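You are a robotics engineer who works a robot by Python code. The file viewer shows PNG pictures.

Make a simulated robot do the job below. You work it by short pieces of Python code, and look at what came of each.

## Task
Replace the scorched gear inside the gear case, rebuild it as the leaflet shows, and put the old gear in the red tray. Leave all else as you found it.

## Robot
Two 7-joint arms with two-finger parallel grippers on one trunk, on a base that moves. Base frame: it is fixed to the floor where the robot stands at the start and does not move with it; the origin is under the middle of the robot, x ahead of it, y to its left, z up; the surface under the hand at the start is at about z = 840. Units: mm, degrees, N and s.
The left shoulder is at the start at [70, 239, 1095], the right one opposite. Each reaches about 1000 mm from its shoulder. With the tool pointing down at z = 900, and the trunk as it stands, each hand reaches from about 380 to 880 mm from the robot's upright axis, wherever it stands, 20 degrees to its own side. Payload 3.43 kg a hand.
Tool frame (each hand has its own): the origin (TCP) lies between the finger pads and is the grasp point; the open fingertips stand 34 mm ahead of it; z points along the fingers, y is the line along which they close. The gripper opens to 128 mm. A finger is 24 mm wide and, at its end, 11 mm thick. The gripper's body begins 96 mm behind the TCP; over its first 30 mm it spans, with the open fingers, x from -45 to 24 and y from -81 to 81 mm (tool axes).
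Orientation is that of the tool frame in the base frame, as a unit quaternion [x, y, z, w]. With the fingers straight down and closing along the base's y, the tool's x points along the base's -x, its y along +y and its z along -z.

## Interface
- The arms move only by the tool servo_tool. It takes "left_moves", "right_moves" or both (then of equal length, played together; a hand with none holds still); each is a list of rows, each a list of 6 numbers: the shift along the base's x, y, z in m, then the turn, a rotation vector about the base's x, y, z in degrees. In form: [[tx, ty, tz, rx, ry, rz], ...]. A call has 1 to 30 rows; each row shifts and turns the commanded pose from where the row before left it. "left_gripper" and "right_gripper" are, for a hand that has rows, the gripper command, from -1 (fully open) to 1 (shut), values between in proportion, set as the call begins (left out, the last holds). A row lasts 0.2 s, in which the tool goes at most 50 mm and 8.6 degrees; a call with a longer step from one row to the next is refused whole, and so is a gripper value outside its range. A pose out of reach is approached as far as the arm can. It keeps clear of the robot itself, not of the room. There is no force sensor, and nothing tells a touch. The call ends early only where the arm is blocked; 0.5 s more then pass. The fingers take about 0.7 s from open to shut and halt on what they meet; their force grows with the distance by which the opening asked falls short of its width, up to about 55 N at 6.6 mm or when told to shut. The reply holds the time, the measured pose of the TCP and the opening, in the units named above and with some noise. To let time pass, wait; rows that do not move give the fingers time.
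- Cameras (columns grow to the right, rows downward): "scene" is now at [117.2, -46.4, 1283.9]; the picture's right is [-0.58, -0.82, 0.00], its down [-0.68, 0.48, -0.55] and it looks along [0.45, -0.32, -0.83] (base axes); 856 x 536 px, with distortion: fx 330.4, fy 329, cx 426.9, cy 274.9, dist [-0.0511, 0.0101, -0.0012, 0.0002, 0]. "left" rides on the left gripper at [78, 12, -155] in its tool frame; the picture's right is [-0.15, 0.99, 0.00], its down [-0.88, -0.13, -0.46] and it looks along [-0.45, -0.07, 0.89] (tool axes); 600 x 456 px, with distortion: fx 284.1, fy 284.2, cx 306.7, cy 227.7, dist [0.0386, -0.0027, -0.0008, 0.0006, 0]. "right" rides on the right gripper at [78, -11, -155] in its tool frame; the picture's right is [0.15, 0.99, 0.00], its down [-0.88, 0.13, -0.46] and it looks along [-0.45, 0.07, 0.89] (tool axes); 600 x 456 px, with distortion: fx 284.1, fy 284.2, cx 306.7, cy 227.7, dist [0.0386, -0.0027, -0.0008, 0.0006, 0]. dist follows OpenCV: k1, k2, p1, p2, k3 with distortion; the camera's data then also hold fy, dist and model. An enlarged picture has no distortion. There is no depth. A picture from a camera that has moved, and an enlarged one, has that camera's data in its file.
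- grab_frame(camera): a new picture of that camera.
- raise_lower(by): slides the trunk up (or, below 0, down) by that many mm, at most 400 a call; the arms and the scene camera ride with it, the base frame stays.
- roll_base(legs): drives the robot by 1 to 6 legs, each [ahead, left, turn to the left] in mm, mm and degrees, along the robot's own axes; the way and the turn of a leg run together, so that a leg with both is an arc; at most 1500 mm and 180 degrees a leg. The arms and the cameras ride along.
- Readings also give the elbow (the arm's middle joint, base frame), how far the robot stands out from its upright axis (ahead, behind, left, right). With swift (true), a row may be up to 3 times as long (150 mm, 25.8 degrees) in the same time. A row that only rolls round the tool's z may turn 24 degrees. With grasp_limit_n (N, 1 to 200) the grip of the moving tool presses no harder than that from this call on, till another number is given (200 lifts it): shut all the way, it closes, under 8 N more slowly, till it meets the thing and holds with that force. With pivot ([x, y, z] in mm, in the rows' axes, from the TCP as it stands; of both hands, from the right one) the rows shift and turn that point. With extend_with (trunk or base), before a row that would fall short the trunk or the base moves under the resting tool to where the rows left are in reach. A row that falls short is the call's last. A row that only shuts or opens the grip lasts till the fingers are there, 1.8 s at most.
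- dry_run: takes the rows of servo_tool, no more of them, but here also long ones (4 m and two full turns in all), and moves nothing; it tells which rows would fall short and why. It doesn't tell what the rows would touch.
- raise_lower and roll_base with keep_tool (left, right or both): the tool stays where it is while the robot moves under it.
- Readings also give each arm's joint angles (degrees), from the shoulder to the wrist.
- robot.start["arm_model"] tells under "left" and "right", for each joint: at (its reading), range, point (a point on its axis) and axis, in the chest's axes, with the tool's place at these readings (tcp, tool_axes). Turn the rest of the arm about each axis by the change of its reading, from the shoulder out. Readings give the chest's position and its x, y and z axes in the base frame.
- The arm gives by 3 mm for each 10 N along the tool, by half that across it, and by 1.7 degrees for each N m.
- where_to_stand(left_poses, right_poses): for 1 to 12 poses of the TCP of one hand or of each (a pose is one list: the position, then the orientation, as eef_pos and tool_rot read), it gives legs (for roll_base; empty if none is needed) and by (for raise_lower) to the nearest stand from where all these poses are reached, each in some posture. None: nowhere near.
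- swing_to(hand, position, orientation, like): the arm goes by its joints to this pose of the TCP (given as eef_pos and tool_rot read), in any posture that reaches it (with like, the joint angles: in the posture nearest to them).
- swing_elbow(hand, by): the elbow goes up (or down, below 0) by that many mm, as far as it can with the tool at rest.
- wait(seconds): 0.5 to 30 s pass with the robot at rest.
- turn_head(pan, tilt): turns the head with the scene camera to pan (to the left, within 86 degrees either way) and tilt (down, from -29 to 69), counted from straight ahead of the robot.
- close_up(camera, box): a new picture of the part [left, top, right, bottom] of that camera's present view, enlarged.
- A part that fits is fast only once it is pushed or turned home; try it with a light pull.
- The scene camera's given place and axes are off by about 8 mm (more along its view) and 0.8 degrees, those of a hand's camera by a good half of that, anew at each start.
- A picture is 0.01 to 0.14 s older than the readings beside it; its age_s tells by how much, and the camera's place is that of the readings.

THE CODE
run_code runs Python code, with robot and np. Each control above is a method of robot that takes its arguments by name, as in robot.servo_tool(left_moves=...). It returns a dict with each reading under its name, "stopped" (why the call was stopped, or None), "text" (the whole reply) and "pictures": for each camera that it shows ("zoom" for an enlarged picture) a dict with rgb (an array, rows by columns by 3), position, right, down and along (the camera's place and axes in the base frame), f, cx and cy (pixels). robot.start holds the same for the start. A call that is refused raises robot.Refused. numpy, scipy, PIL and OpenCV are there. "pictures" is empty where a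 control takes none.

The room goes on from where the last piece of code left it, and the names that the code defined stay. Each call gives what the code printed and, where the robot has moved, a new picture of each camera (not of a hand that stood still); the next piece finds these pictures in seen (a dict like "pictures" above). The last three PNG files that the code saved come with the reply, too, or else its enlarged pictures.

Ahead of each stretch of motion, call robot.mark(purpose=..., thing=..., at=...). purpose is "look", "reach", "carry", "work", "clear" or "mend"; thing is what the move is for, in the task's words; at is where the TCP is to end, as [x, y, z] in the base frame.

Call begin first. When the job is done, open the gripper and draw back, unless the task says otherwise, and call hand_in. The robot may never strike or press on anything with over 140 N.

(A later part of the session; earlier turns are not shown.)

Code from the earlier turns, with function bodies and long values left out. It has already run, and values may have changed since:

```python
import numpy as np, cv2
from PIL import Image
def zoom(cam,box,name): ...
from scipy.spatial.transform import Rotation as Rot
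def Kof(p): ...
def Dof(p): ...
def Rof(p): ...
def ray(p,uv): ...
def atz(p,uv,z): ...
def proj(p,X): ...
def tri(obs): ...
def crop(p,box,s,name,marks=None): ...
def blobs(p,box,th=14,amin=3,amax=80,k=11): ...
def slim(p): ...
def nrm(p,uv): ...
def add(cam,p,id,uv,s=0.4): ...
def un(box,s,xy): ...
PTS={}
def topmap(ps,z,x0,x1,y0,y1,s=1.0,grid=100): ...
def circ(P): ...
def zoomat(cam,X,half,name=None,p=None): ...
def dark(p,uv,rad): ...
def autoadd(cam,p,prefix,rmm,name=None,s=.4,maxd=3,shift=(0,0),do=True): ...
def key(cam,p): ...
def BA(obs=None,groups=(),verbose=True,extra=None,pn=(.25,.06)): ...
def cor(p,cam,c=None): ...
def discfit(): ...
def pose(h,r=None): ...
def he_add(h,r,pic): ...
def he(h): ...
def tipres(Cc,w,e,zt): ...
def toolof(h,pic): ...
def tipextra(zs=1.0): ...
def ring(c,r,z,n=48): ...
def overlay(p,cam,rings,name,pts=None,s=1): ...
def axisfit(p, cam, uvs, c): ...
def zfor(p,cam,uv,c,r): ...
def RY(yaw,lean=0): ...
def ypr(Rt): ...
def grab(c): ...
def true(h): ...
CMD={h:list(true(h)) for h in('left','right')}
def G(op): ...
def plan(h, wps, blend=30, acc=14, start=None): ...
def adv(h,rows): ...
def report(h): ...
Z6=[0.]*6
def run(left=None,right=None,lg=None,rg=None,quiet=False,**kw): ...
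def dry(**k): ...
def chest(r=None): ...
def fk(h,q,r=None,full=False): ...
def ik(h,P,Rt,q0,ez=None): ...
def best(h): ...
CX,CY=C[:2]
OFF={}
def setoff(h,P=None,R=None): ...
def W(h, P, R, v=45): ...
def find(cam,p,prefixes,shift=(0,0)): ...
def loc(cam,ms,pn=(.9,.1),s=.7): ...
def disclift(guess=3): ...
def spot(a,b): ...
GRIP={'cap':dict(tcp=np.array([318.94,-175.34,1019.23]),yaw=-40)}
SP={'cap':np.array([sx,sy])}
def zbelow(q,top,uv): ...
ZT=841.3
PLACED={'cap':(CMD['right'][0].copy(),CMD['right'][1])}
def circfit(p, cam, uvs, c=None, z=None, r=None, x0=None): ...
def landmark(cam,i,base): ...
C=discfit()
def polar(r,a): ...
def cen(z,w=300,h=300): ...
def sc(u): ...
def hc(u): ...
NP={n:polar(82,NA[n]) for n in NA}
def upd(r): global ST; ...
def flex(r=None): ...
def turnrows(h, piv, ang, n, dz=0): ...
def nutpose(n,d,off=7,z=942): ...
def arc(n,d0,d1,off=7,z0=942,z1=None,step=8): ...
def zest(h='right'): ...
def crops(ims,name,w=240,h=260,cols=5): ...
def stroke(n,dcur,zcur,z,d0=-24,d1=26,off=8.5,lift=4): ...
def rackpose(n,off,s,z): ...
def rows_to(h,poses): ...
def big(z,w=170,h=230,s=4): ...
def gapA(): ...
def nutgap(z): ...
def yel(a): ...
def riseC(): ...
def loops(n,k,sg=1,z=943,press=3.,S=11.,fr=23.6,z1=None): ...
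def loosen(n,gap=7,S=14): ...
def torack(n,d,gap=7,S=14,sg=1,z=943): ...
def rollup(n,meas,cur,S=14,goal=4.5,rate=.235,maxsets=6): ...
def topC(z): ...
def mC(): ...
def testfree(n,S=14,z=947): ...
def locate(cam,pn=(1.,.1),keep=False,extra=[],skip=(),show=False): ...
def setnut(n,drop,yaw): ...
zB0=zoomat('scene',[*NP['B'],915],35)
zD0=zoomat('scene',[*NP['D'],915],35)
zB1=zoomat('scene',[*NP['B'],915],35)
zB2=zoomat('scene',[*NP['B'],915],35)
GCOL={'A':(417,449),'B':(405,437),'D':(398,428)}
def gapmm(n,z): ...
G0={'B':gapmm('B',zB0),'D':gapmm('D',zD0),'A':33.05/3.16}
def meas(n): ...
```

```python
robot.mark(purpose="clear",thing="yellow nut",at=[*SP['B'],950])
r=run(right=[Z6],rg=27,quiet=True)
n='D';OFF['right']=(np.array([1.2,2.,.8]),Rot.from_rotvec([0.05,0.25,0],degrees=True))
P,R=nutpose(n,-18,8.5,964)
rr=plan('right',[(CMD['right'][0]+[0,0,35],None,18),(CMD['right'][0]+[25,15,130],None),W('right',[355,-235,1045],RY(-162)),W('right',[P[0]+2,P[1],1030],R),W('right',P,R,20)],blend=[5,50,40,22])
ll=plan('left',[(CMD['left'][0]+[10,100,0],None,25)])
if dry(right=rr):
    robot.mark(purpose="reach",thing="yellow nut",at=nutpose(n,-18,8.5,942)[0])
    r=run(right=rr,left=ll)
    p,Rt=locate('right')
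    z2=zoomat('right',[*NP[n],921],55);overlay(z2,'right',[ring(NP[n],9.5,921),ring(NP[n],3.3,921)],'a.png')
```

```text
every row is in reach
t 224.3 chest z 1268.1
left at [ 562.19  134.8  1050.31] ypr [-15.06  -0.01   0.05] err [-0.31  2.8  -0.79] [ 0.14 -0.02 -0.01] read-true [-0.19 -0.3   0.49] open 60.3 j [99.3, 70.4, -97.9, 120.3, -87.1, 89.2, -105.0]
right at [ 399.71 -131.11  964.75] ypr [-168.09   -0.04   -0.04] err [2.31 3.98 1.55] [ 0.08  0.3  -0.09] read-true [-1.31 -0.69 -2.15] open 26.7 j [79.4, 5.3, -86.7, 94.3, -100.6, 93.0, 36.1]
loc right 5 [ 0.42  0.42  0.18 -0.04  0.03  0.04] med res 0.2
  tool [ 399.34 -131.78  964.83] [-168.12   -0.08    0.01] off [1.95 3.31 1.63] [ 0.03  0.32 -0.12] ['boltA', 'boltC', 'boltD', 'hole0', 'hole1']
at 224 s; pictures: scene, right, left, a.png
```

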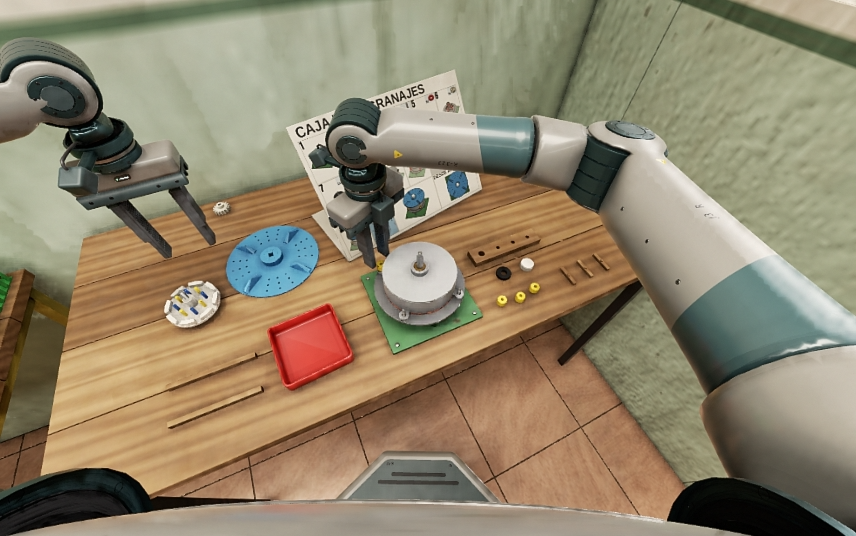

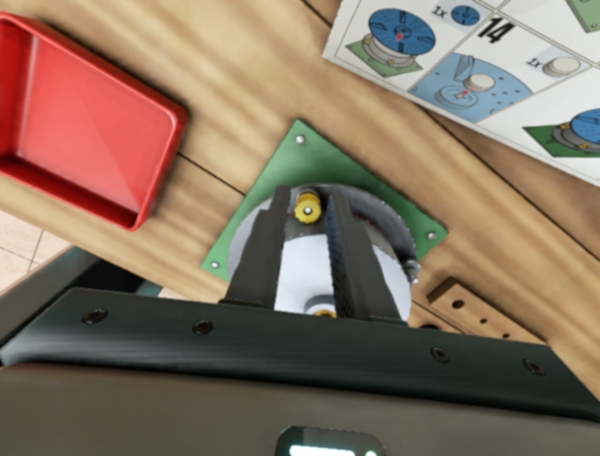

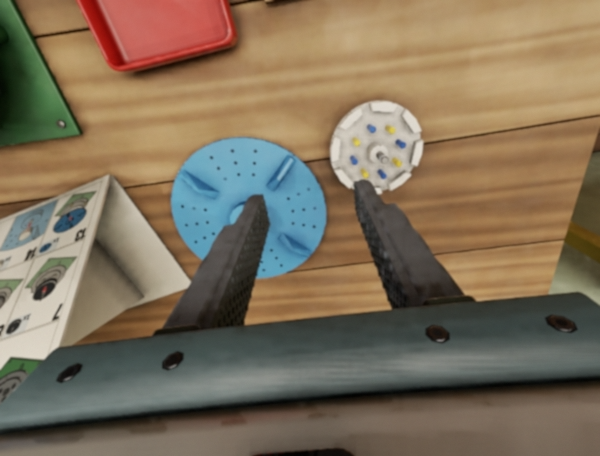

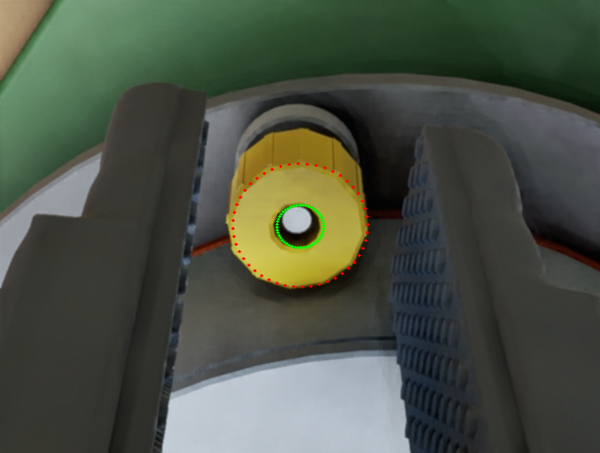

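```python
setoff('right');OFF['right']=(OFF['right'][0]-[0,0,.5],OFF['right'][1])
loosen('D');torack('D',20)
locate('right');setoff('right')
v0,zD1=meas('D')();print(v0)
r=run(right=loops('D',5,S=14,z=942,z1=943));v1,zD2=meas('D')();print(v1)
Image.fromarray(np.hstack([big(z,170,230,2) for z in(zD0,zD1,zD2)])).save('a.png')
```

```text
off right [1.95 3.31 1.63] [ 0.03  0.32 -0.12]
t 225.3 chest z 1268.1
right at [ 396.96 -134.46  941.6 ] ypr [-168.12   -0.07    0.02] err [0.8  2.05 0.73] [-0.01  0.39 -0.24] read-true [0.14 0.86 0.2 ] open 24.7 j [77.7, 5.6, -88.0, 93.9, -102.3, 91.5, 35.6]
t 227.6 chest z 1268.0
right at [ 395.49 -129.55  940.93] ypr [-130.03    0.18   -0.16] err [2.01 2.49 0.06] [ 0.26  0.33 -0.14] read-true [-0.69  0.75 -0.43] open 17.2 j [79.5, 5.6, -90.5, 94.7, -100.7, 89.0, -1.1]
t 229.5 chest z 1268.0
right at [ 416.68 -135.04  942.9 ] ypr [-149.62   -0.09   -0.09] err [1.   3.52 1.03] [0.06 0.44 0.26] read-true [ 0.62 -0.56 -0.8 ] open 6.6 j [79.1, 3.9, -89.1, 89.4, -101.0, 90.0, 14.8]
loc right 3 [ 0.87  0.11 -0.14 -0.01  0.02  0.04] med res 0.16
  tool [ 417.22 -135.79  943.08] [-149.65   -0.09   -0.05] off [1.54 2.77 1.22] [0.02 0.43 0.23] ['boltA', 'boltC', 'boltD']
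off right [1.54 2.77 1.22] [0.02 0.43 0.23]
0.06472008942644791
t 236.0 chest z 1268.0
right at [ 416.97 -136.32  941.66] ypr [-150.11    0.17   -0.02] err [ 1.05  1.8  -0.12] [0.13 0.28 0.12] read-true [-0.47  0.62 -0.06] open 6.6 j [79.1, 4.0, -89.3, 89.6, -101.1, 89.6, 15.3]
1.3217321292141886
at 236 s; pictures: scene, right, b.png, a.png
```

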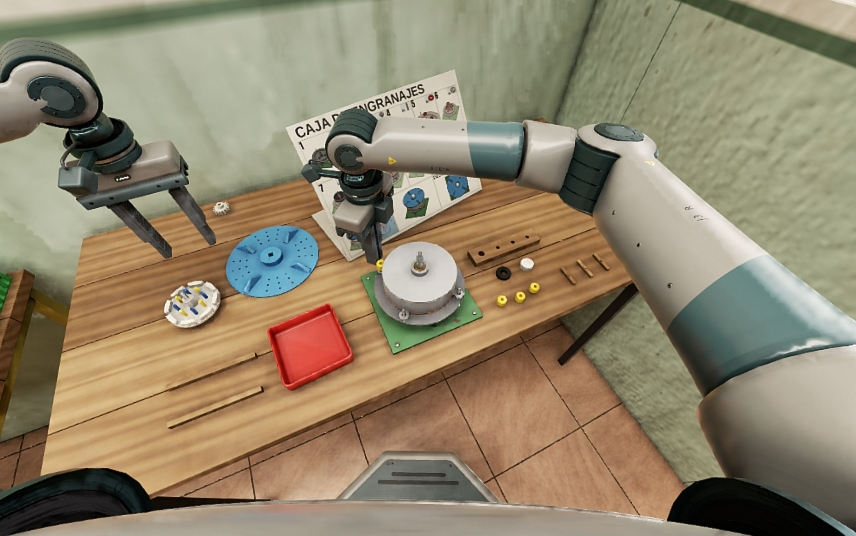

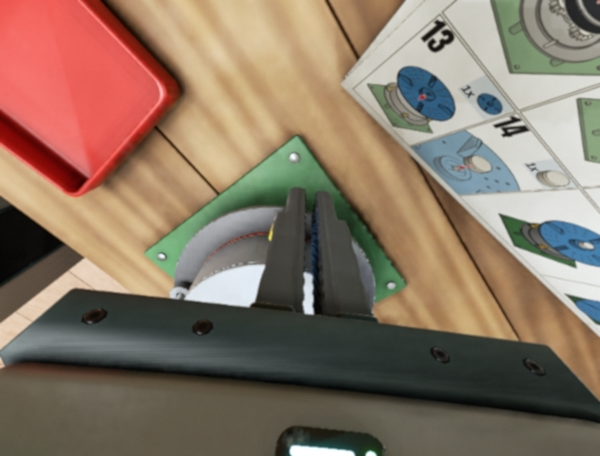

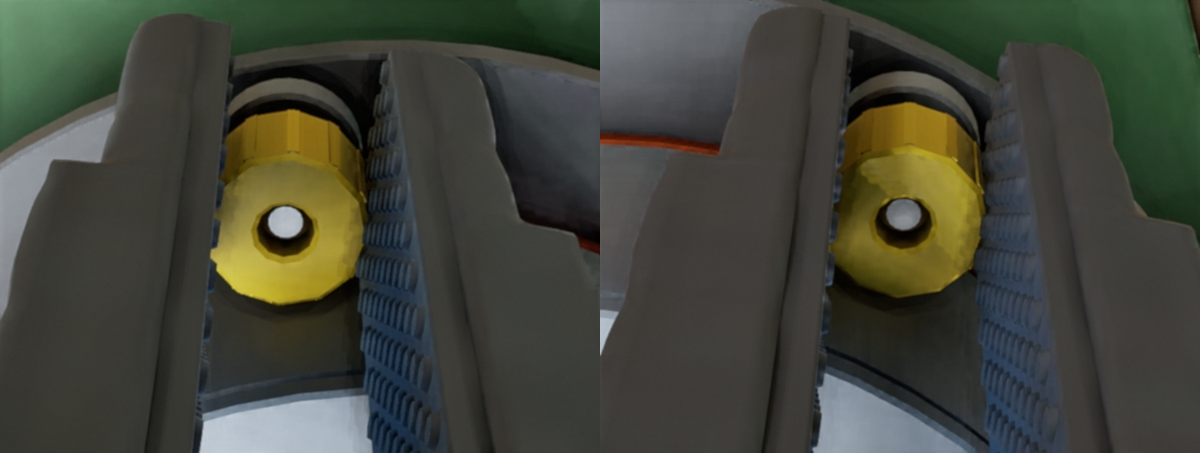

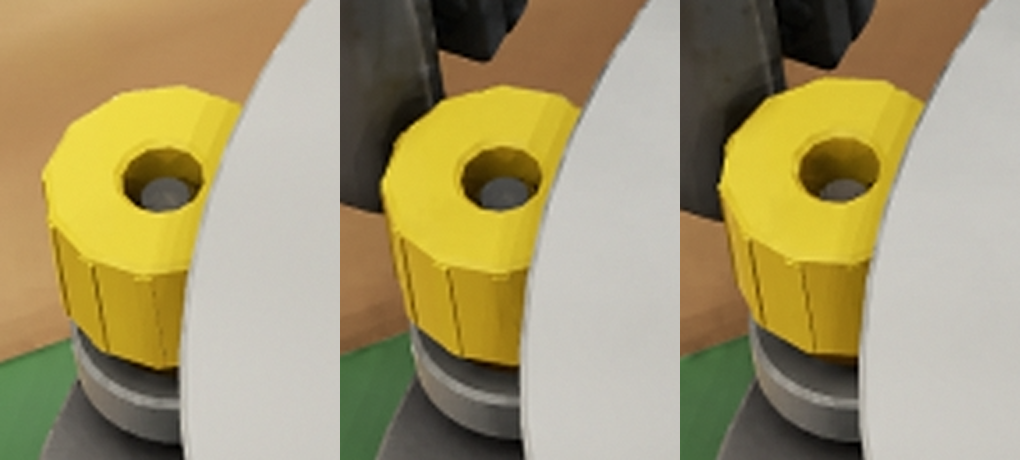

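```python
cur=rollup('D',meas('D'),v1,goal=3.7,rate=.25)
locate('right');setoff('right')
if cur>3.3:
    riseD=testfree('D');z3=zoomat('scene',[*NP['D'],915],35,'c.png')
```

```text
D 5 loops: rise 3.12 242.5 None
D 3 loops: rise 3.81 246.5 None
loc right 3 [ 0.01 -0.27 -0.82  0.01 -0.01 -0.02] med res 0.19
  tool [ 417.11 -136.87  945.57] [-150.14    0.25    0.05] off [1.18 1.25 0.92] [0.11 0.18 0.09] ['boltA', 'boltC', 'boltD']
off right [1.18 1.25 0.92] [0.11 0.18 0.09]
t 249.4 chest z 1268.0
right at [ 395.39 -132.18  951.21] ypr [-150.04   -0.16   -0.05] err [1.53 1.17 0.13] [0.07 0.35 0.05] read-true [-0.99 -0.92 -1.01] open 17.6 j [79.8, 5.7, -89.3, 94.6, -100.3, 90.6, 18.6]
rise 5.0423625763176005
loc right 3 [ 0.17 -0.15 -0.4   0.01 -0.01  0.05] med res 0.25
  tool [ 395.75 -132.09  951.49] [-150.08   -0.16   -0.04] off [1.89 1.26 0.41] [0.06 0.34 0.01] ['boltA', 'boltC', 'boltD']
at 249 s; pictures: scene, right, a.png, b.png, c.png
```

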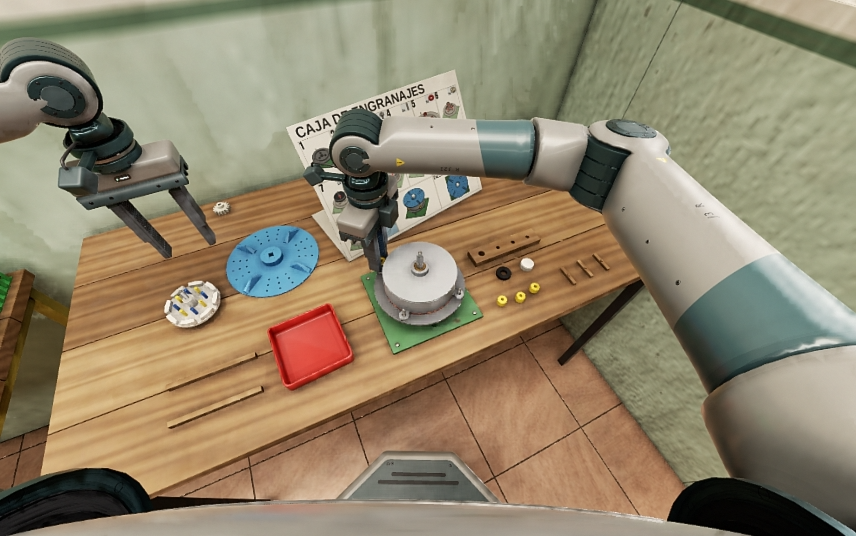

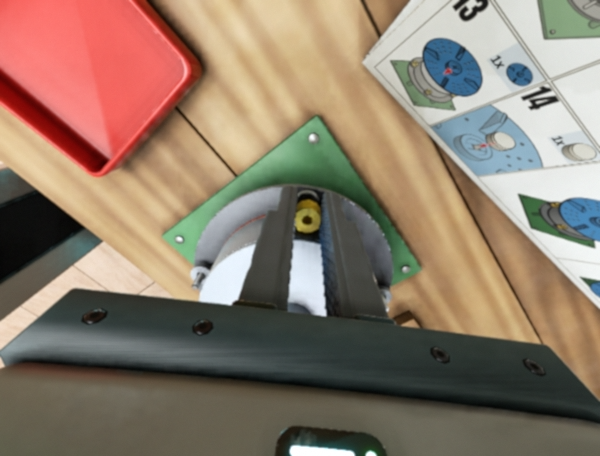

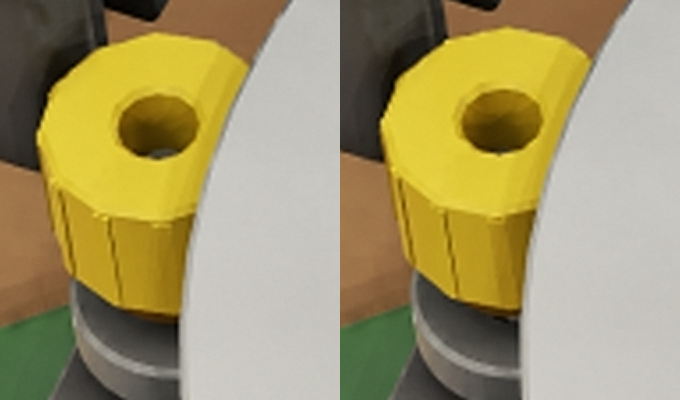

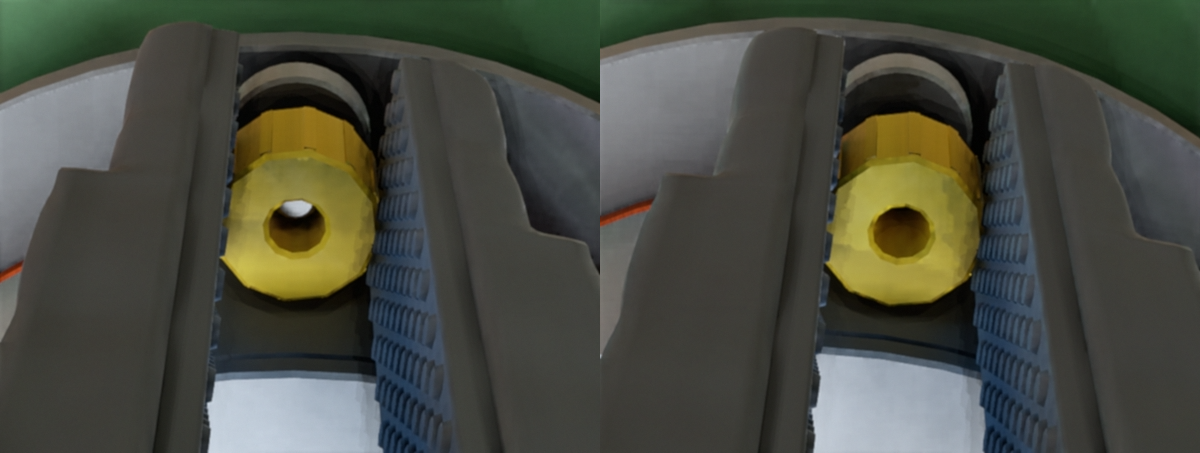

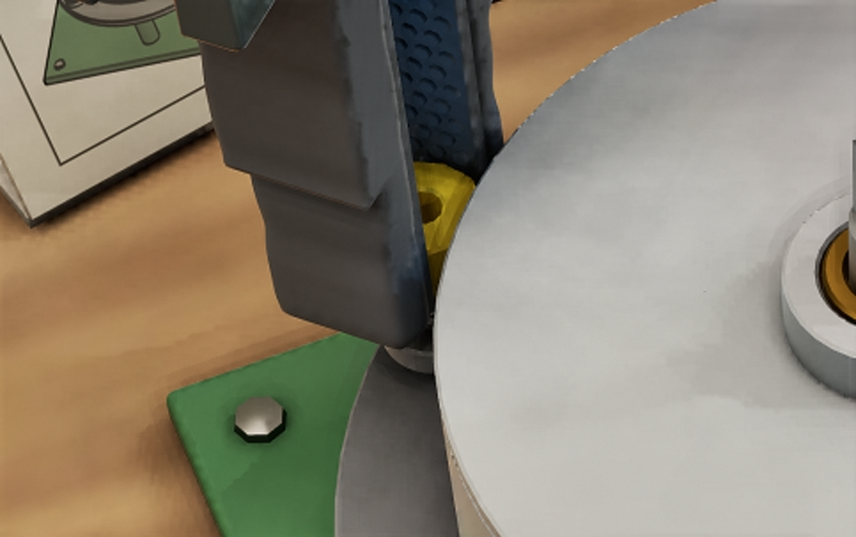

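```python
n='D';sx,sy=SP[n];zt=ZT+40.9;R=RY(-150)
OFF['right']=(np.array([1.2,2.,.6]),Rot.from_rotvec([0.05,0.25,0],degrees=True));p0=CMD['right'][0]
rr=plan('right',[(p0+[0,0,22],None,10),(p0+[0,0,92],None,25),W('right',[345,-270,1040],R),W('right',[sx+20,sy+20,990],R),W('right',[sx,sy,935],R),W('right',[sx,sy,zt+5],R,22),W('right',[sx,sy,zt-.3],R,3.5)],blend=[2,25,50,35,22,2])
OFF['left']=(np.array([-.5,3.,-.7]),Rot.from_rotvec([.15,0,0],degrees=True))
ll=plan('left',[W('left',[CX+15,CY+40,1060],RY(-15)),W('left',[CX,CY,1040],RY(-15),30),W('left',[CX,CY,995],RY(-15),18)],blend=[20,15])
ll=[Z6]*10+ll;print(len(rr),len(ll))
if dry(right=rr) and dry(left=ll):
    robot.mark(purpose="carry",thing="yellow nut",at=[sx,sy,zt]);r=run(right=rr,left=ll,lg=48)
    PLACED[n]=(CMD['right'][0].copy(),CMD['right'][1]);zoomat('scene',[sx,sy,850],35,'b.png')
    locate('left');z1=zoomat('left',[CX-20,CY,930],150);overlay(z1,'left',[ring(C,16.5,953),ring(C,71.4,940.5),ring(NP['A'],2.1,918.4,12),ring(NP['B'],2.1,918.4,12)],'a.png',s=1.5)
```

```text
20 24
every row is in reach
left hand would fall short: row 17, 18, 19, 20, 21, 22, 23 (row 17: the arm would meet the other arm; short by 44.0 mm and 0.0 degrees; the last pose is in reach with the trunk moved by -300.0 mm; with extend_with the robot looks for a place from which the rows are in reach)
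at 249 s; pictures: scene
```

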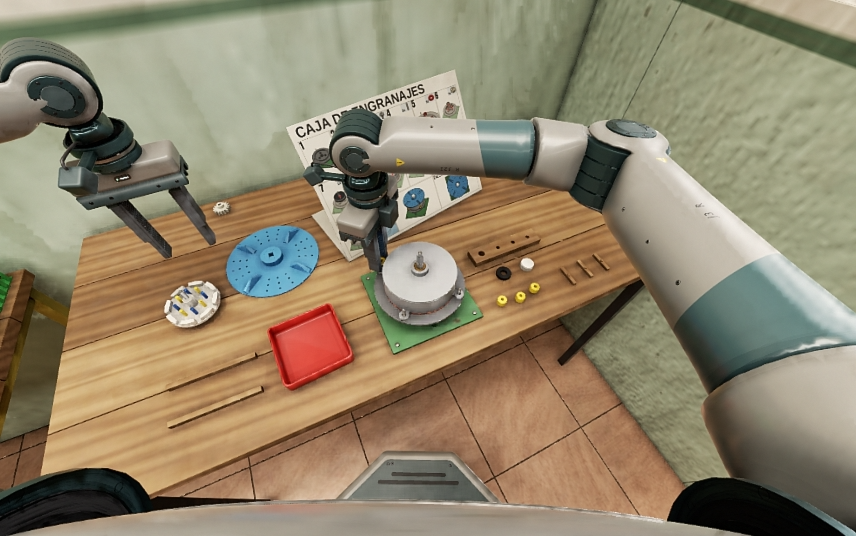

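```python
def dry(**k):
    n_=min(30,max(len(v) for v in k.values()))
    t=robot.dry_run(**{h+'_moves':(v+[Z6]*n_)[:n_] for h,v in k.items()})['text'];print(t);return t=='every row is in reach'
if dry(right=rr,left=ll):
    robot.mark(purpose="carry",thing="yellow nut",at=[sx,sy,zt]);r=run(right=rr,left=ll,lg=48)
    PLACED[n]=(CMD['right'][0].copy(),CMD['right'][1]);zoomat('scene',[sx,sy,850],35,'b.png')
    locate('left');z1=zoomat('left',[CX-20,CY,930],150);overlay(z1,'left',[ring(C,16.5,953),ring(C,71.4,940.5),ring(NP['A'],2.1,918.4,12),ring(NP['B'],2.1,918.4,12)],'a.png',s=1.5)
```

```text
every row is in reach
t 255.5 chest z 1262.2
left at [ 319.91 -175.64  994.62] ypr [-14.94   0.05   0.07] err [ 0.11  3.02 -1.08] [0.23 0.03 0.06] read-true [-0.91  0.24 -0.82] open 48.1 j [93.8, 17.9, -99.3, 111.3, -89.7, 81.1, -61.5]
right at [ 155.94 -430.15  881.64] ypr [-150.03    0.12    0.01] err [-0.09  0.64  0.34] [ 0.1   0.14 -0.03] read-true [ 2.06 -0.65  0.06] open 17.6 j [71.1, 52.4, -87.0, 110.1, -105.2, 82.6, -12.0]
loc left 6 [ 0.06  0.01 -1.08 -0.01 -0.04  0.02] med res 0.19
  tool [ 319.46 -175.51  995.6 ] [-14.97   0.05   0.05] off [-0.35  3.15 -0.1 ] [0.21 0.03 0.03] ['boltA', 'boltB', 'hole0', 'hole1', 'hole2', 'hole3']
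at 255 s; pictures: scene, right, left, b.png, a.png
```

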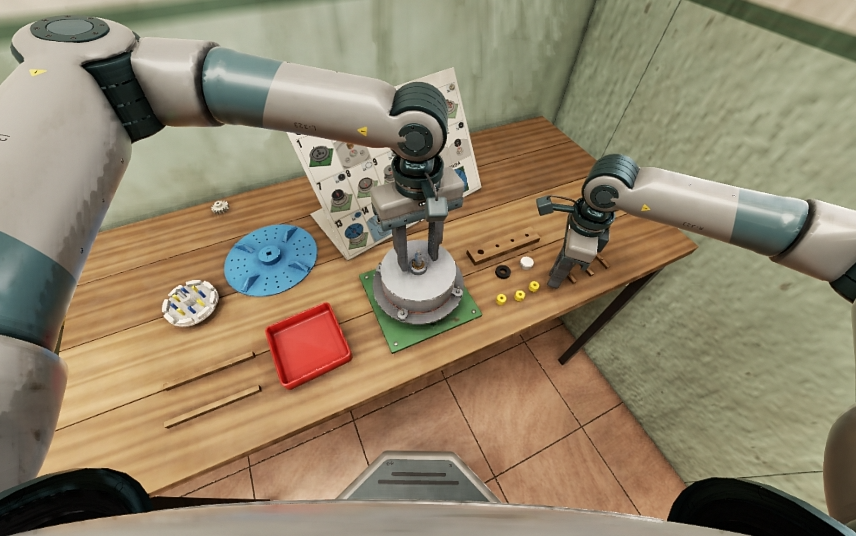

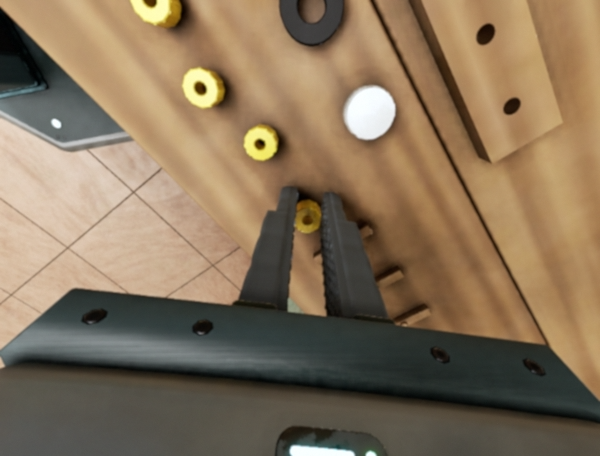

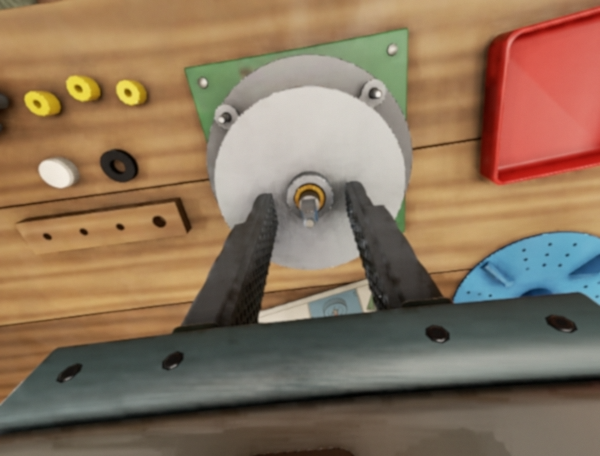

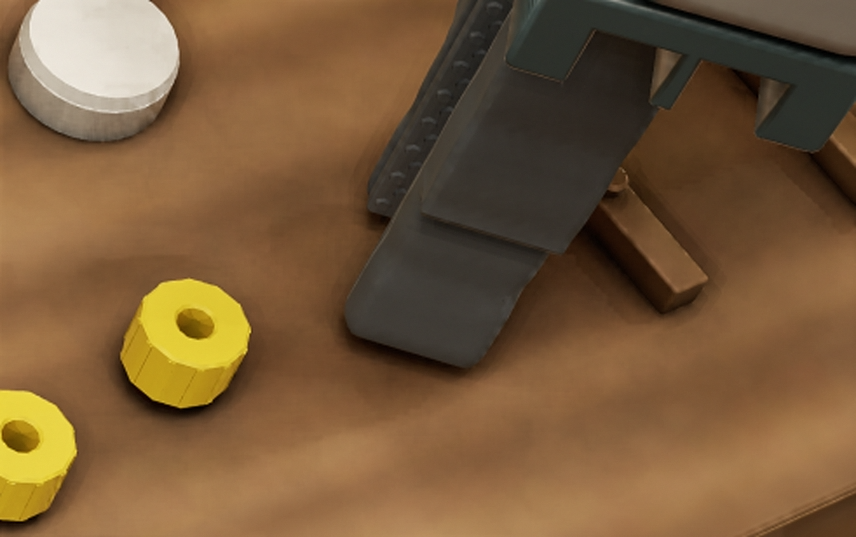

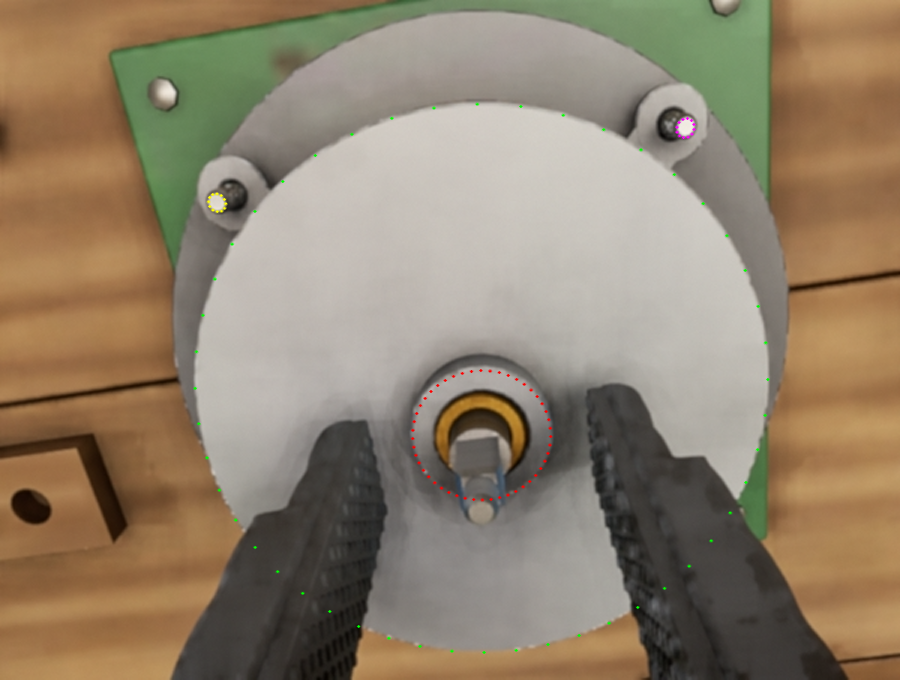

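```python
robot.mark(purpose="clear",thing="yellow nut",at=[195,-410,1010])
r=run(right=[Z6],rg=27,quiet=True)
setoff('left');OFF['left']=(OFF['left'][0]-[0,0,.3],OFF['left'][1])
rr=plan('right',[(CMD['right'][0]+[0,0,38],None,18),W('right',[190,-410,1020],RY(-50))],blend=10)
ll=plan('left',[W('left',[CX,CY,976.5],RY(-15),8)])
robot.mark(purpose="reach",thing="housing",at=[CX,CY,976.5])
r=run(right=rr,left=ll)
robot.mark(purpose="work",thing="housing",at=[CX,CY,988])
r=run(left=[Z6],lg=0)
p,Rt=locate('left');z1=zoomat('left',[CX-20,CY,930],150)
GRIP['housing']=dict(tcp=p,R=Rt,cmd=(CMD['left'][0].copy(),CMD['left'][1]),img=z1,A=zoomat('left',[*NP['A'],905],50),B=zoomat('left',[*NP['B'],905],50))
r=run(left=[[0,0,.002,0,0,0],[0,0,.003,0,0,0],[0,0,.003,0,0,0],[0,0,.003,0,0,0]])
z3=zoomat('scene',[CX,CY,925],75,'a.png');z2=zoomat('left',[CX,CY,965],55,'b.png')
```

```text
off left [-0.37  3.09 -0.77] [0.23 0.02 0.05]
t 259.9 chest z 1265.0
left at [ 320.02 -175.86  977.75] ypr [-15.02   0.01   0.15] err [0.34 2.89 0.19] [ 0.38 -0.01  0.03] read-true [-0.82 -0.44 -2.35] open 48.1 j [92.1, 17.8, -100.5, 111.0, -91.9, 80.1, -61.4]
right at [ 190.64 -410.   1017.89] ypr [-50.01   0.03   0.14] err [ 1.84  2.   -1.51] [ 0.16  0.16 -0.01] read-true [-0.94 -2.1  -0.19] open 26.9 j [85.3, 49.1, -84.8, 112.6, -92.5, 92.5, -107.1]
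t 260.6 chest z 1265.0
left at [ 319.32 -176.13  978.03] ypr [-15.1    0.18   0.12] err [-0.36  2.62  0.47] [ 0.4   0.16 -0.05] read-true [ 0.08 -0.17 -2.53] open 33.0 j [92.0, 17.8, -100.5, 111.0, -91.9, 80.0, -61.5]
loc left 6 [ 0.51 -0.04 -0.15 -0.04 -0.01 -0.06] med res 0.27
  tool [ 319.5  -175.69  978.2 ] [-15.05   0.15   0.08] off [-0.18  3.05  0.63] [ 0.35  0.14 -0.01] ['boltA', 'boltB', 'hole0', 'hole1', 'hole2', 'hole3']
t 261.8 chest z 1265.0
left at [ 319.38 -174.94  988.58] ypr [-14.97   0.22   0.12] err [-0.29  3.8   0.02] [0.4  0.2  0.08] read-true [-0.68 -0.36 -1.48] open 33.0 j [92.9, 17.9, -99.8, 111.2, -90.7, 80.7, -61.6]
at 262 s; pictures: scene, right, left, a.png, b.png
```

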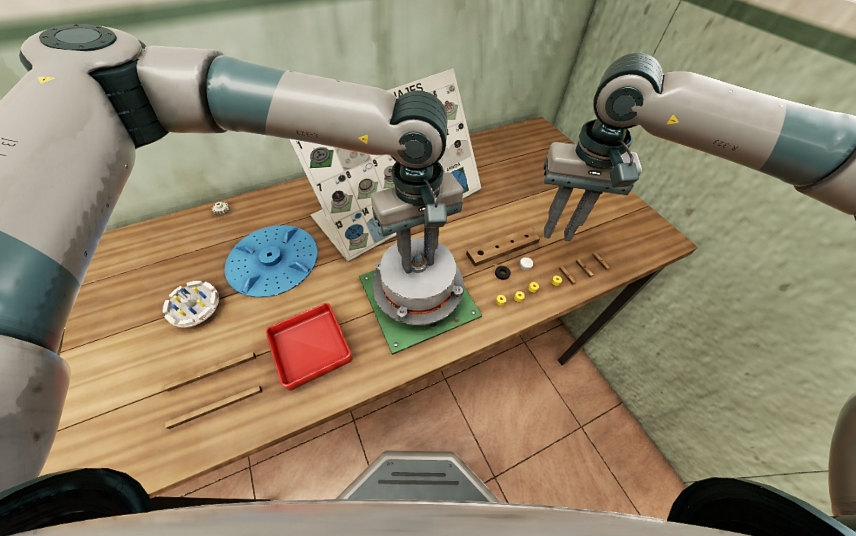

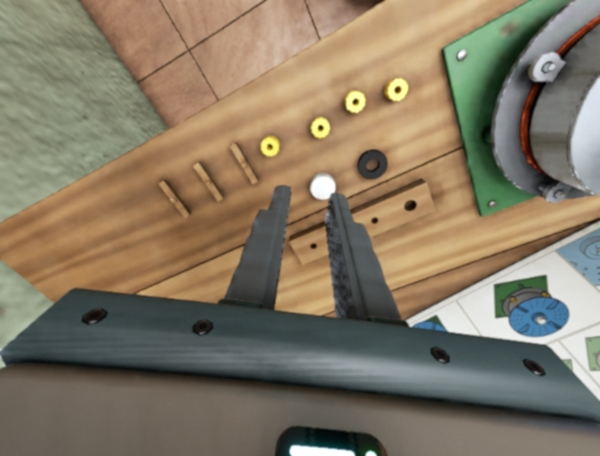

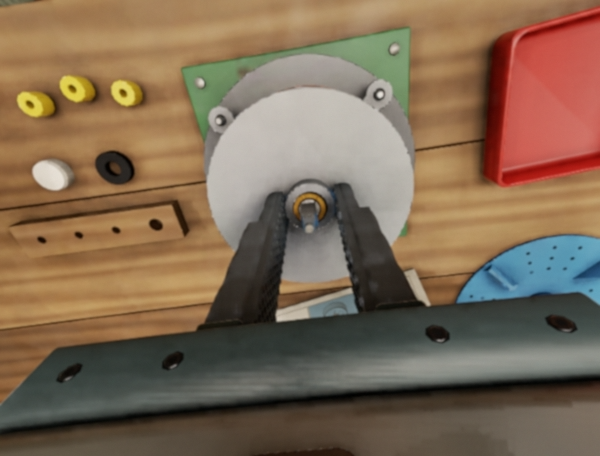

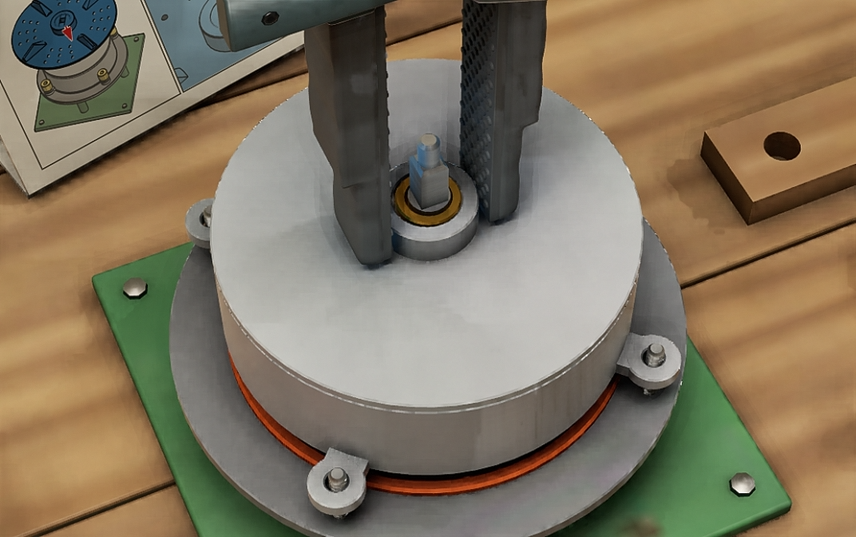

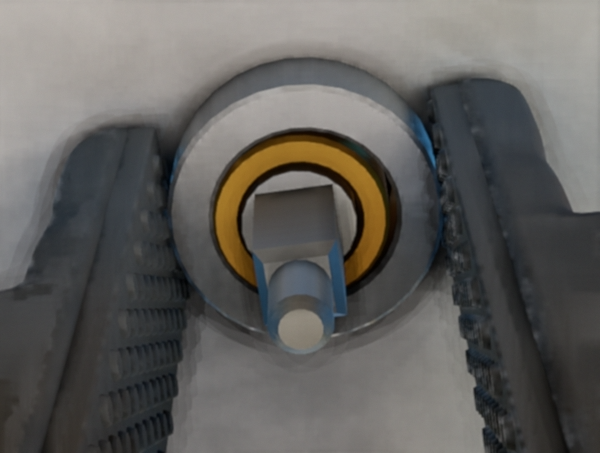

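```python
SP['housing']=np.array([770,255.]);hx,hy=SP['housing']
p0=CMD['left'][0]
ll=plan('left',[(p0+[0,0,45],None,12),(p0+[0,0,122],None,22),W('left',[450,20,1105],RY(-15)),W('left',[hx-15,hy-12,1040],RY(-15)),W('left',[hx,hy,990],RY(-15)),W('left',[hx,hy,931],RY(-15),22)],blend=[2,18,70,40,20])
print(len(ll))
if dry(left=ll):
    robot.mark(purpose="carry",thing="housing",at=[hx,hy,923])
    r=run(left=ll)
    locate('scene');z3=zoomat('scene',[CX,CY,925],75,'a.png');z4=zoomat('scene',[hx,hy,860],70,'b.png');z5=zoomat('right',[CX-20,CY-40,910],100,'c.png')
```

```text
27
every row is in reach
t 268.5 chest z 1265.6
left at [770.86 256.24 932.59] ypr [-15.12   0.11  -0.21] err [0.48 4.33 0.53] [ 0.06  0.17 -0.08] read-true [-0.46 -1.14 -2.39] open 33.0 j [86.4, 71.2, -100.3, 78.5, -88.3, 76.1, -147.5]
loc scene 7 [ 0.07  0.17 -0.09 -0.03  0.02 -0.  ] med res 0.2
at 269 s; pictures: scene, left, a.png, b.png, c.png
```

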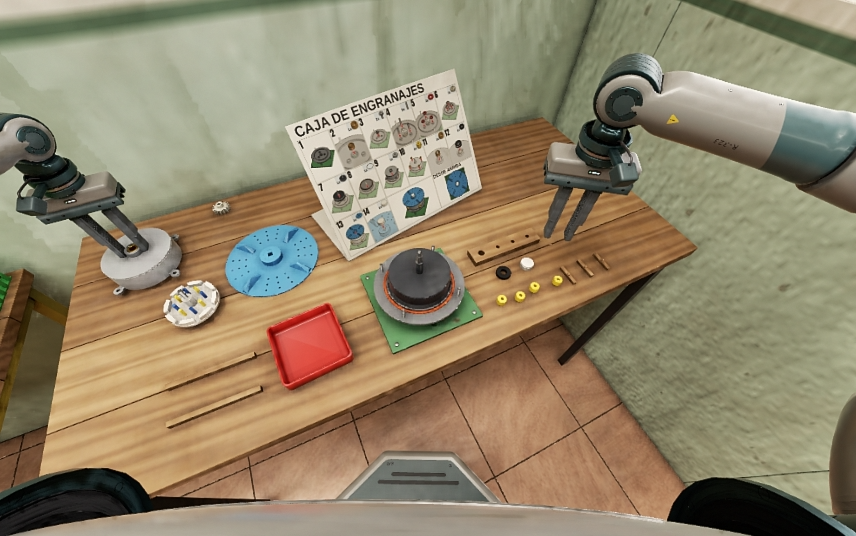

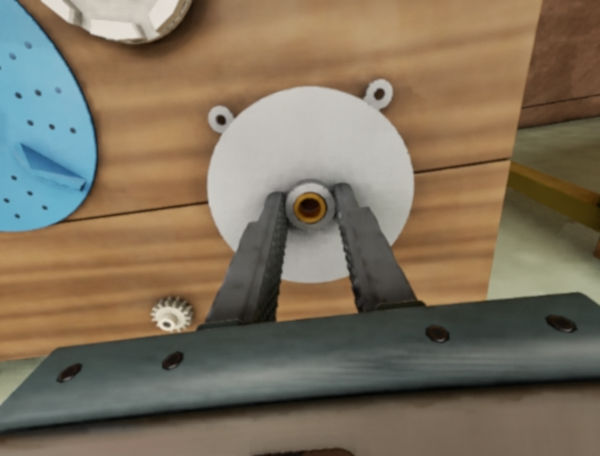

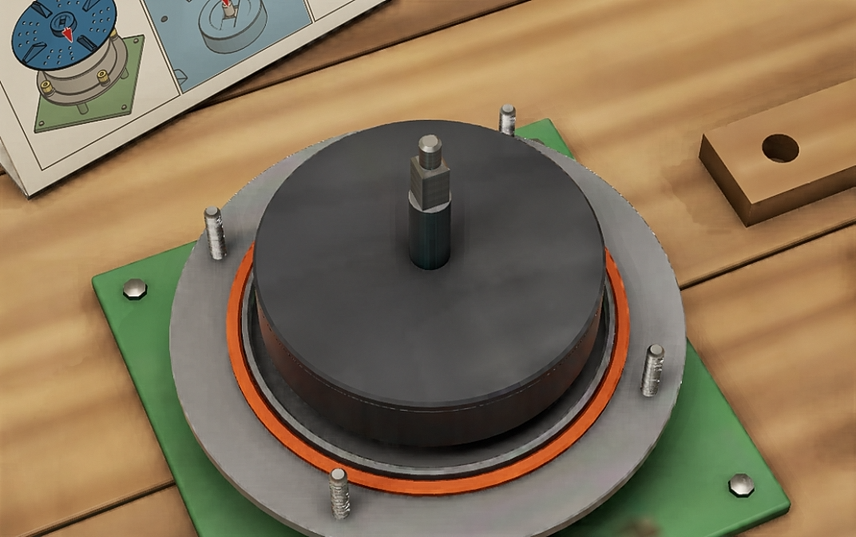

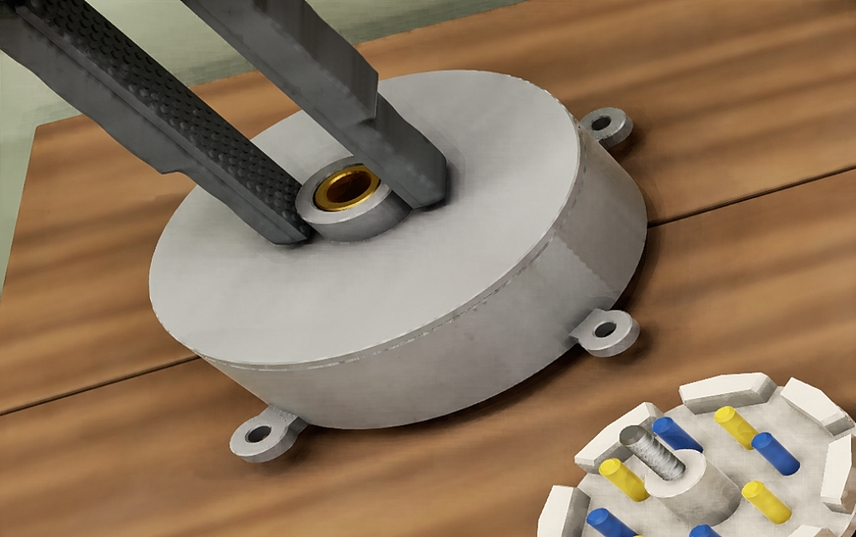

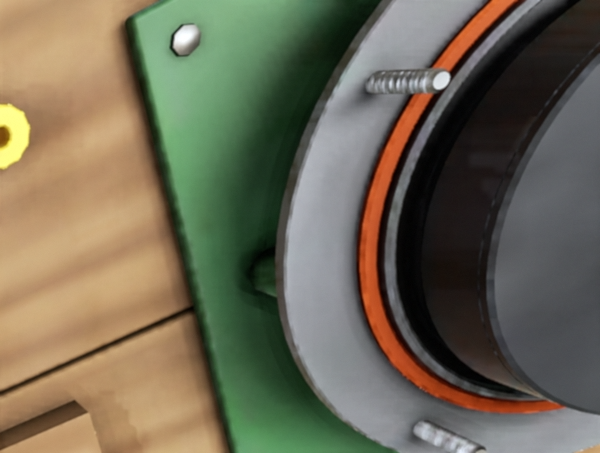

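```python
ZRING=z3;ZRING2=zoomat('scene',[CX,CY,965],32,'a.png')
robot.mark(purpose="carry",thing="housing",at=[hx,hy,923])
r=run(left=[[0,0,-.004,0,0,0],[0,0,-.003,0,0,0],[0,0,-.002,0,0,0]])
PLACED['housing']=(CMD['left'][0].copy(),CMD['left'][1])
z4=zoomat('scene',[hx,hy,860],70,'b.png');ZSP=zoomat('left',PTS['spare'],50,'c.png')
circfit(ZRING,'scene',[(254,262),(606,255),(430,120),(430,405),(320,373),(545,368)],c=C,x0=934)
print('ring bottom',zfor(ZRING,'scene',(430,447),C,59.6),'shaft base',zfor(ZRING,'scene',(430,269),C,7))
```

```text
t 269.5 chest z 1265.6
left at [770.88 255.04 924.63] ypr [-14.95   0.13  -0.07] err [0.51 3.13 1.57] [0.2  0.16 0.1 ] read-true [ 0.02 -0.34 -3.03] open 33.0 j [85.5, 70.9, -100.4, 78.0, -88.3, 75.1, -147.7]
c [ 319.23 -175.79] z 932.82 r 59.32 res 0.84
ring bottom 906.0954473647402 shaft base 934.1099585552676
at 269 s; pictures: scene, left, a.png, b.png, c.png
```

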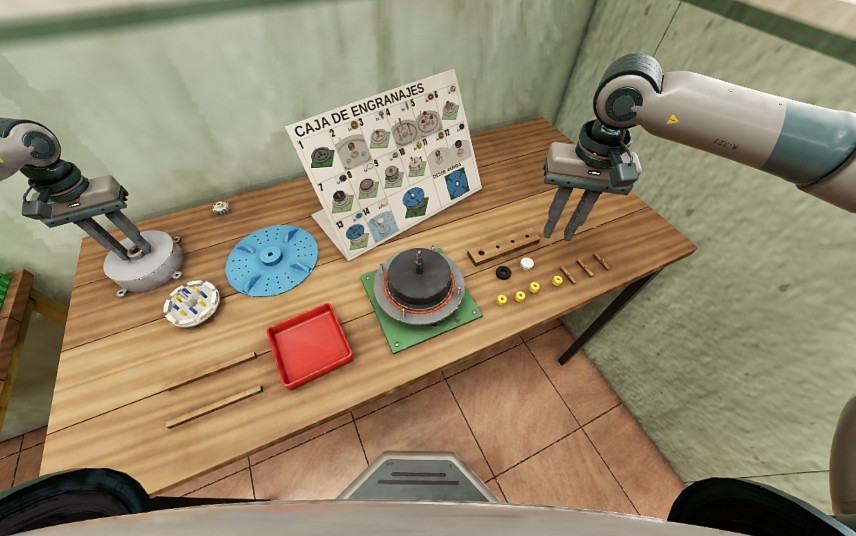

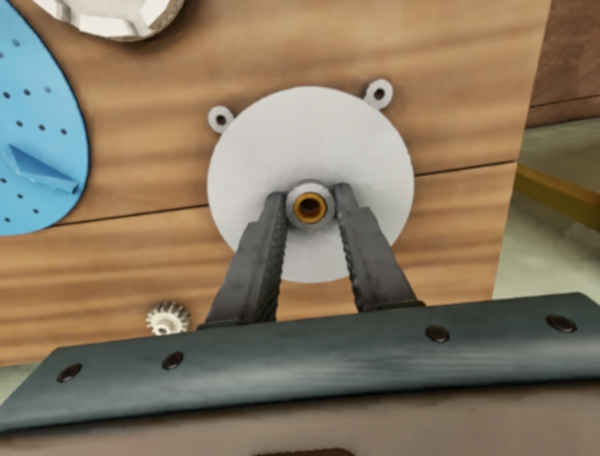

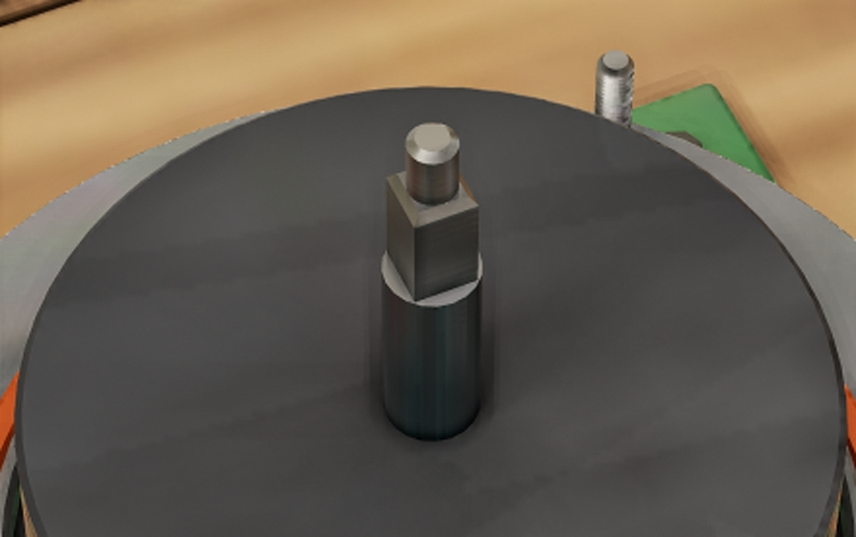

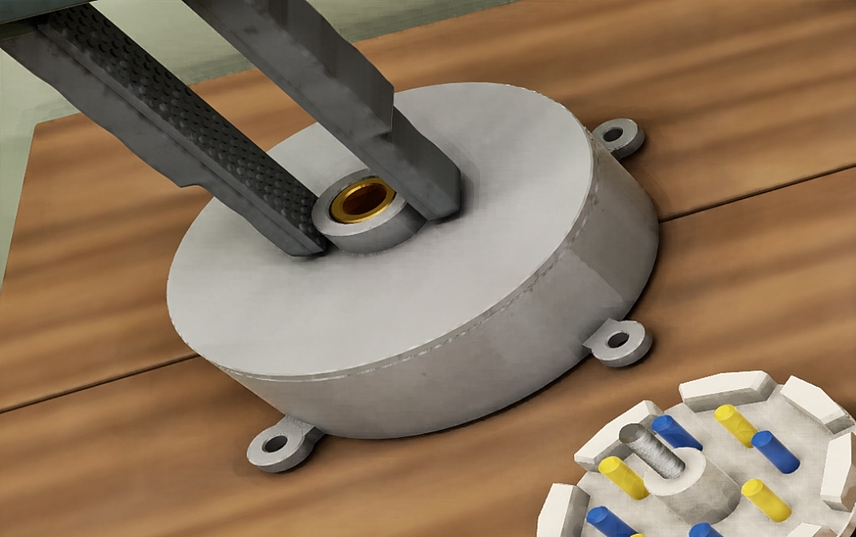

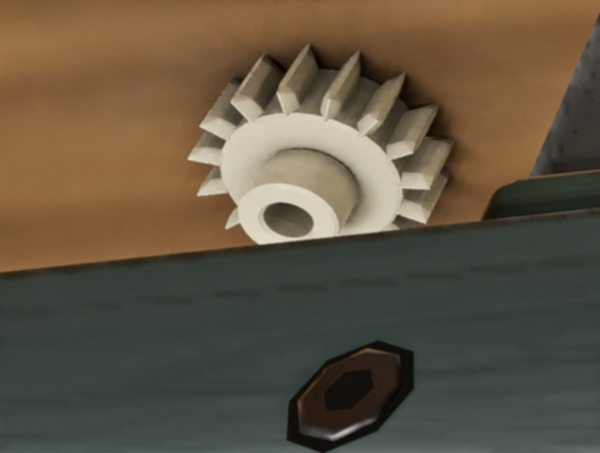

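```python
robot.mark(purpose="clear",thing="housing",at=[520,90,1060])
r=run(left=[[0,0,-.001,0,0,0]],quiet=True);PLACED['housing']=(CMD['left'][0].copy(),CMD['left'][1])
r=run(left=[Z6],lg=46,quiet=True)
Cs=atz(cor(ZRING2,'scene'),(433,136),993.9)[:2];print(Cs)
ll=plan('left',[(CMD['left'][0]+[0,0,70],None,25),W('left',[520,90,1070],RY(-30))],blend=25)
OFF['right']=(np.array([1.2,1.8,.6]),Rot.from_rotvec([0.05,0.25,0],degrees=True))
rr=plan('right',[W('right',[Cs[0]-10,Cs[1]-25,1058],RY(-40)),W('right',[Cs[0],Cs[1],1045],RY(-40),25),W('right',[Cs[0],Cs[1],990],RY(-40),18)],blend=[12,10])
if dry(right=rr,left=ll):
    robot.mark(purpose="reach",thing="ring gear",at=[*Cs,972])
    r=run(right=rr,left=ll,rg=32)
    locate('right');z2=zoomat('right',[CX,CY,965],55);overlay(z2,'right',[ring(Cs,7,965.8),ring(Cs,2.4,993.9)],'a.png')
    z4=zoomat('scene',[hx,hy,860],70,'b.png')
```

```text
[ 318.73 -176.14]
every row is in reach
t 274.2 chest z 1267.3
left at [ 519.84   91.17 1072.08] ypr [-30.02   0.19  -0.2 ] err [-0.53  4.26  1.01] [0.16 0.28 0.03] read-true [-0.34 -0.17 -0.88] open 46.1 j [100.3, 64.2, -95.6, 123.8, -84.3, 90.5, -110.2]
right at [ 320.26 -178.18  988.52] ypr [-39.84  -0.32  -0.08] err [ 2.72 -0.25 -0.88] [-0.21  0.05  0.16] read-true [-1.46  1.18 -0.22] open 31.2 j [84.3, 17.2, -89.6, 110.3, -96.1, 90.8, -87.4]
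loc right 7 [ 0.63 -0.49 -1.4  -0.01 -0.03  0.  ] med res 0.18
  tool [ 319.64 -177.17  989.55] [-39.86  -0.33  -0.1 ] off [2.11 0.76 0.15] [-0.24  0.06  0.14] ['boltA', 'boltB', 'boltD', 'hole0', 'hole1', 'hole2', 'hole3']
at 274 s; pictures: scene, right, left, a.png, b.png
```

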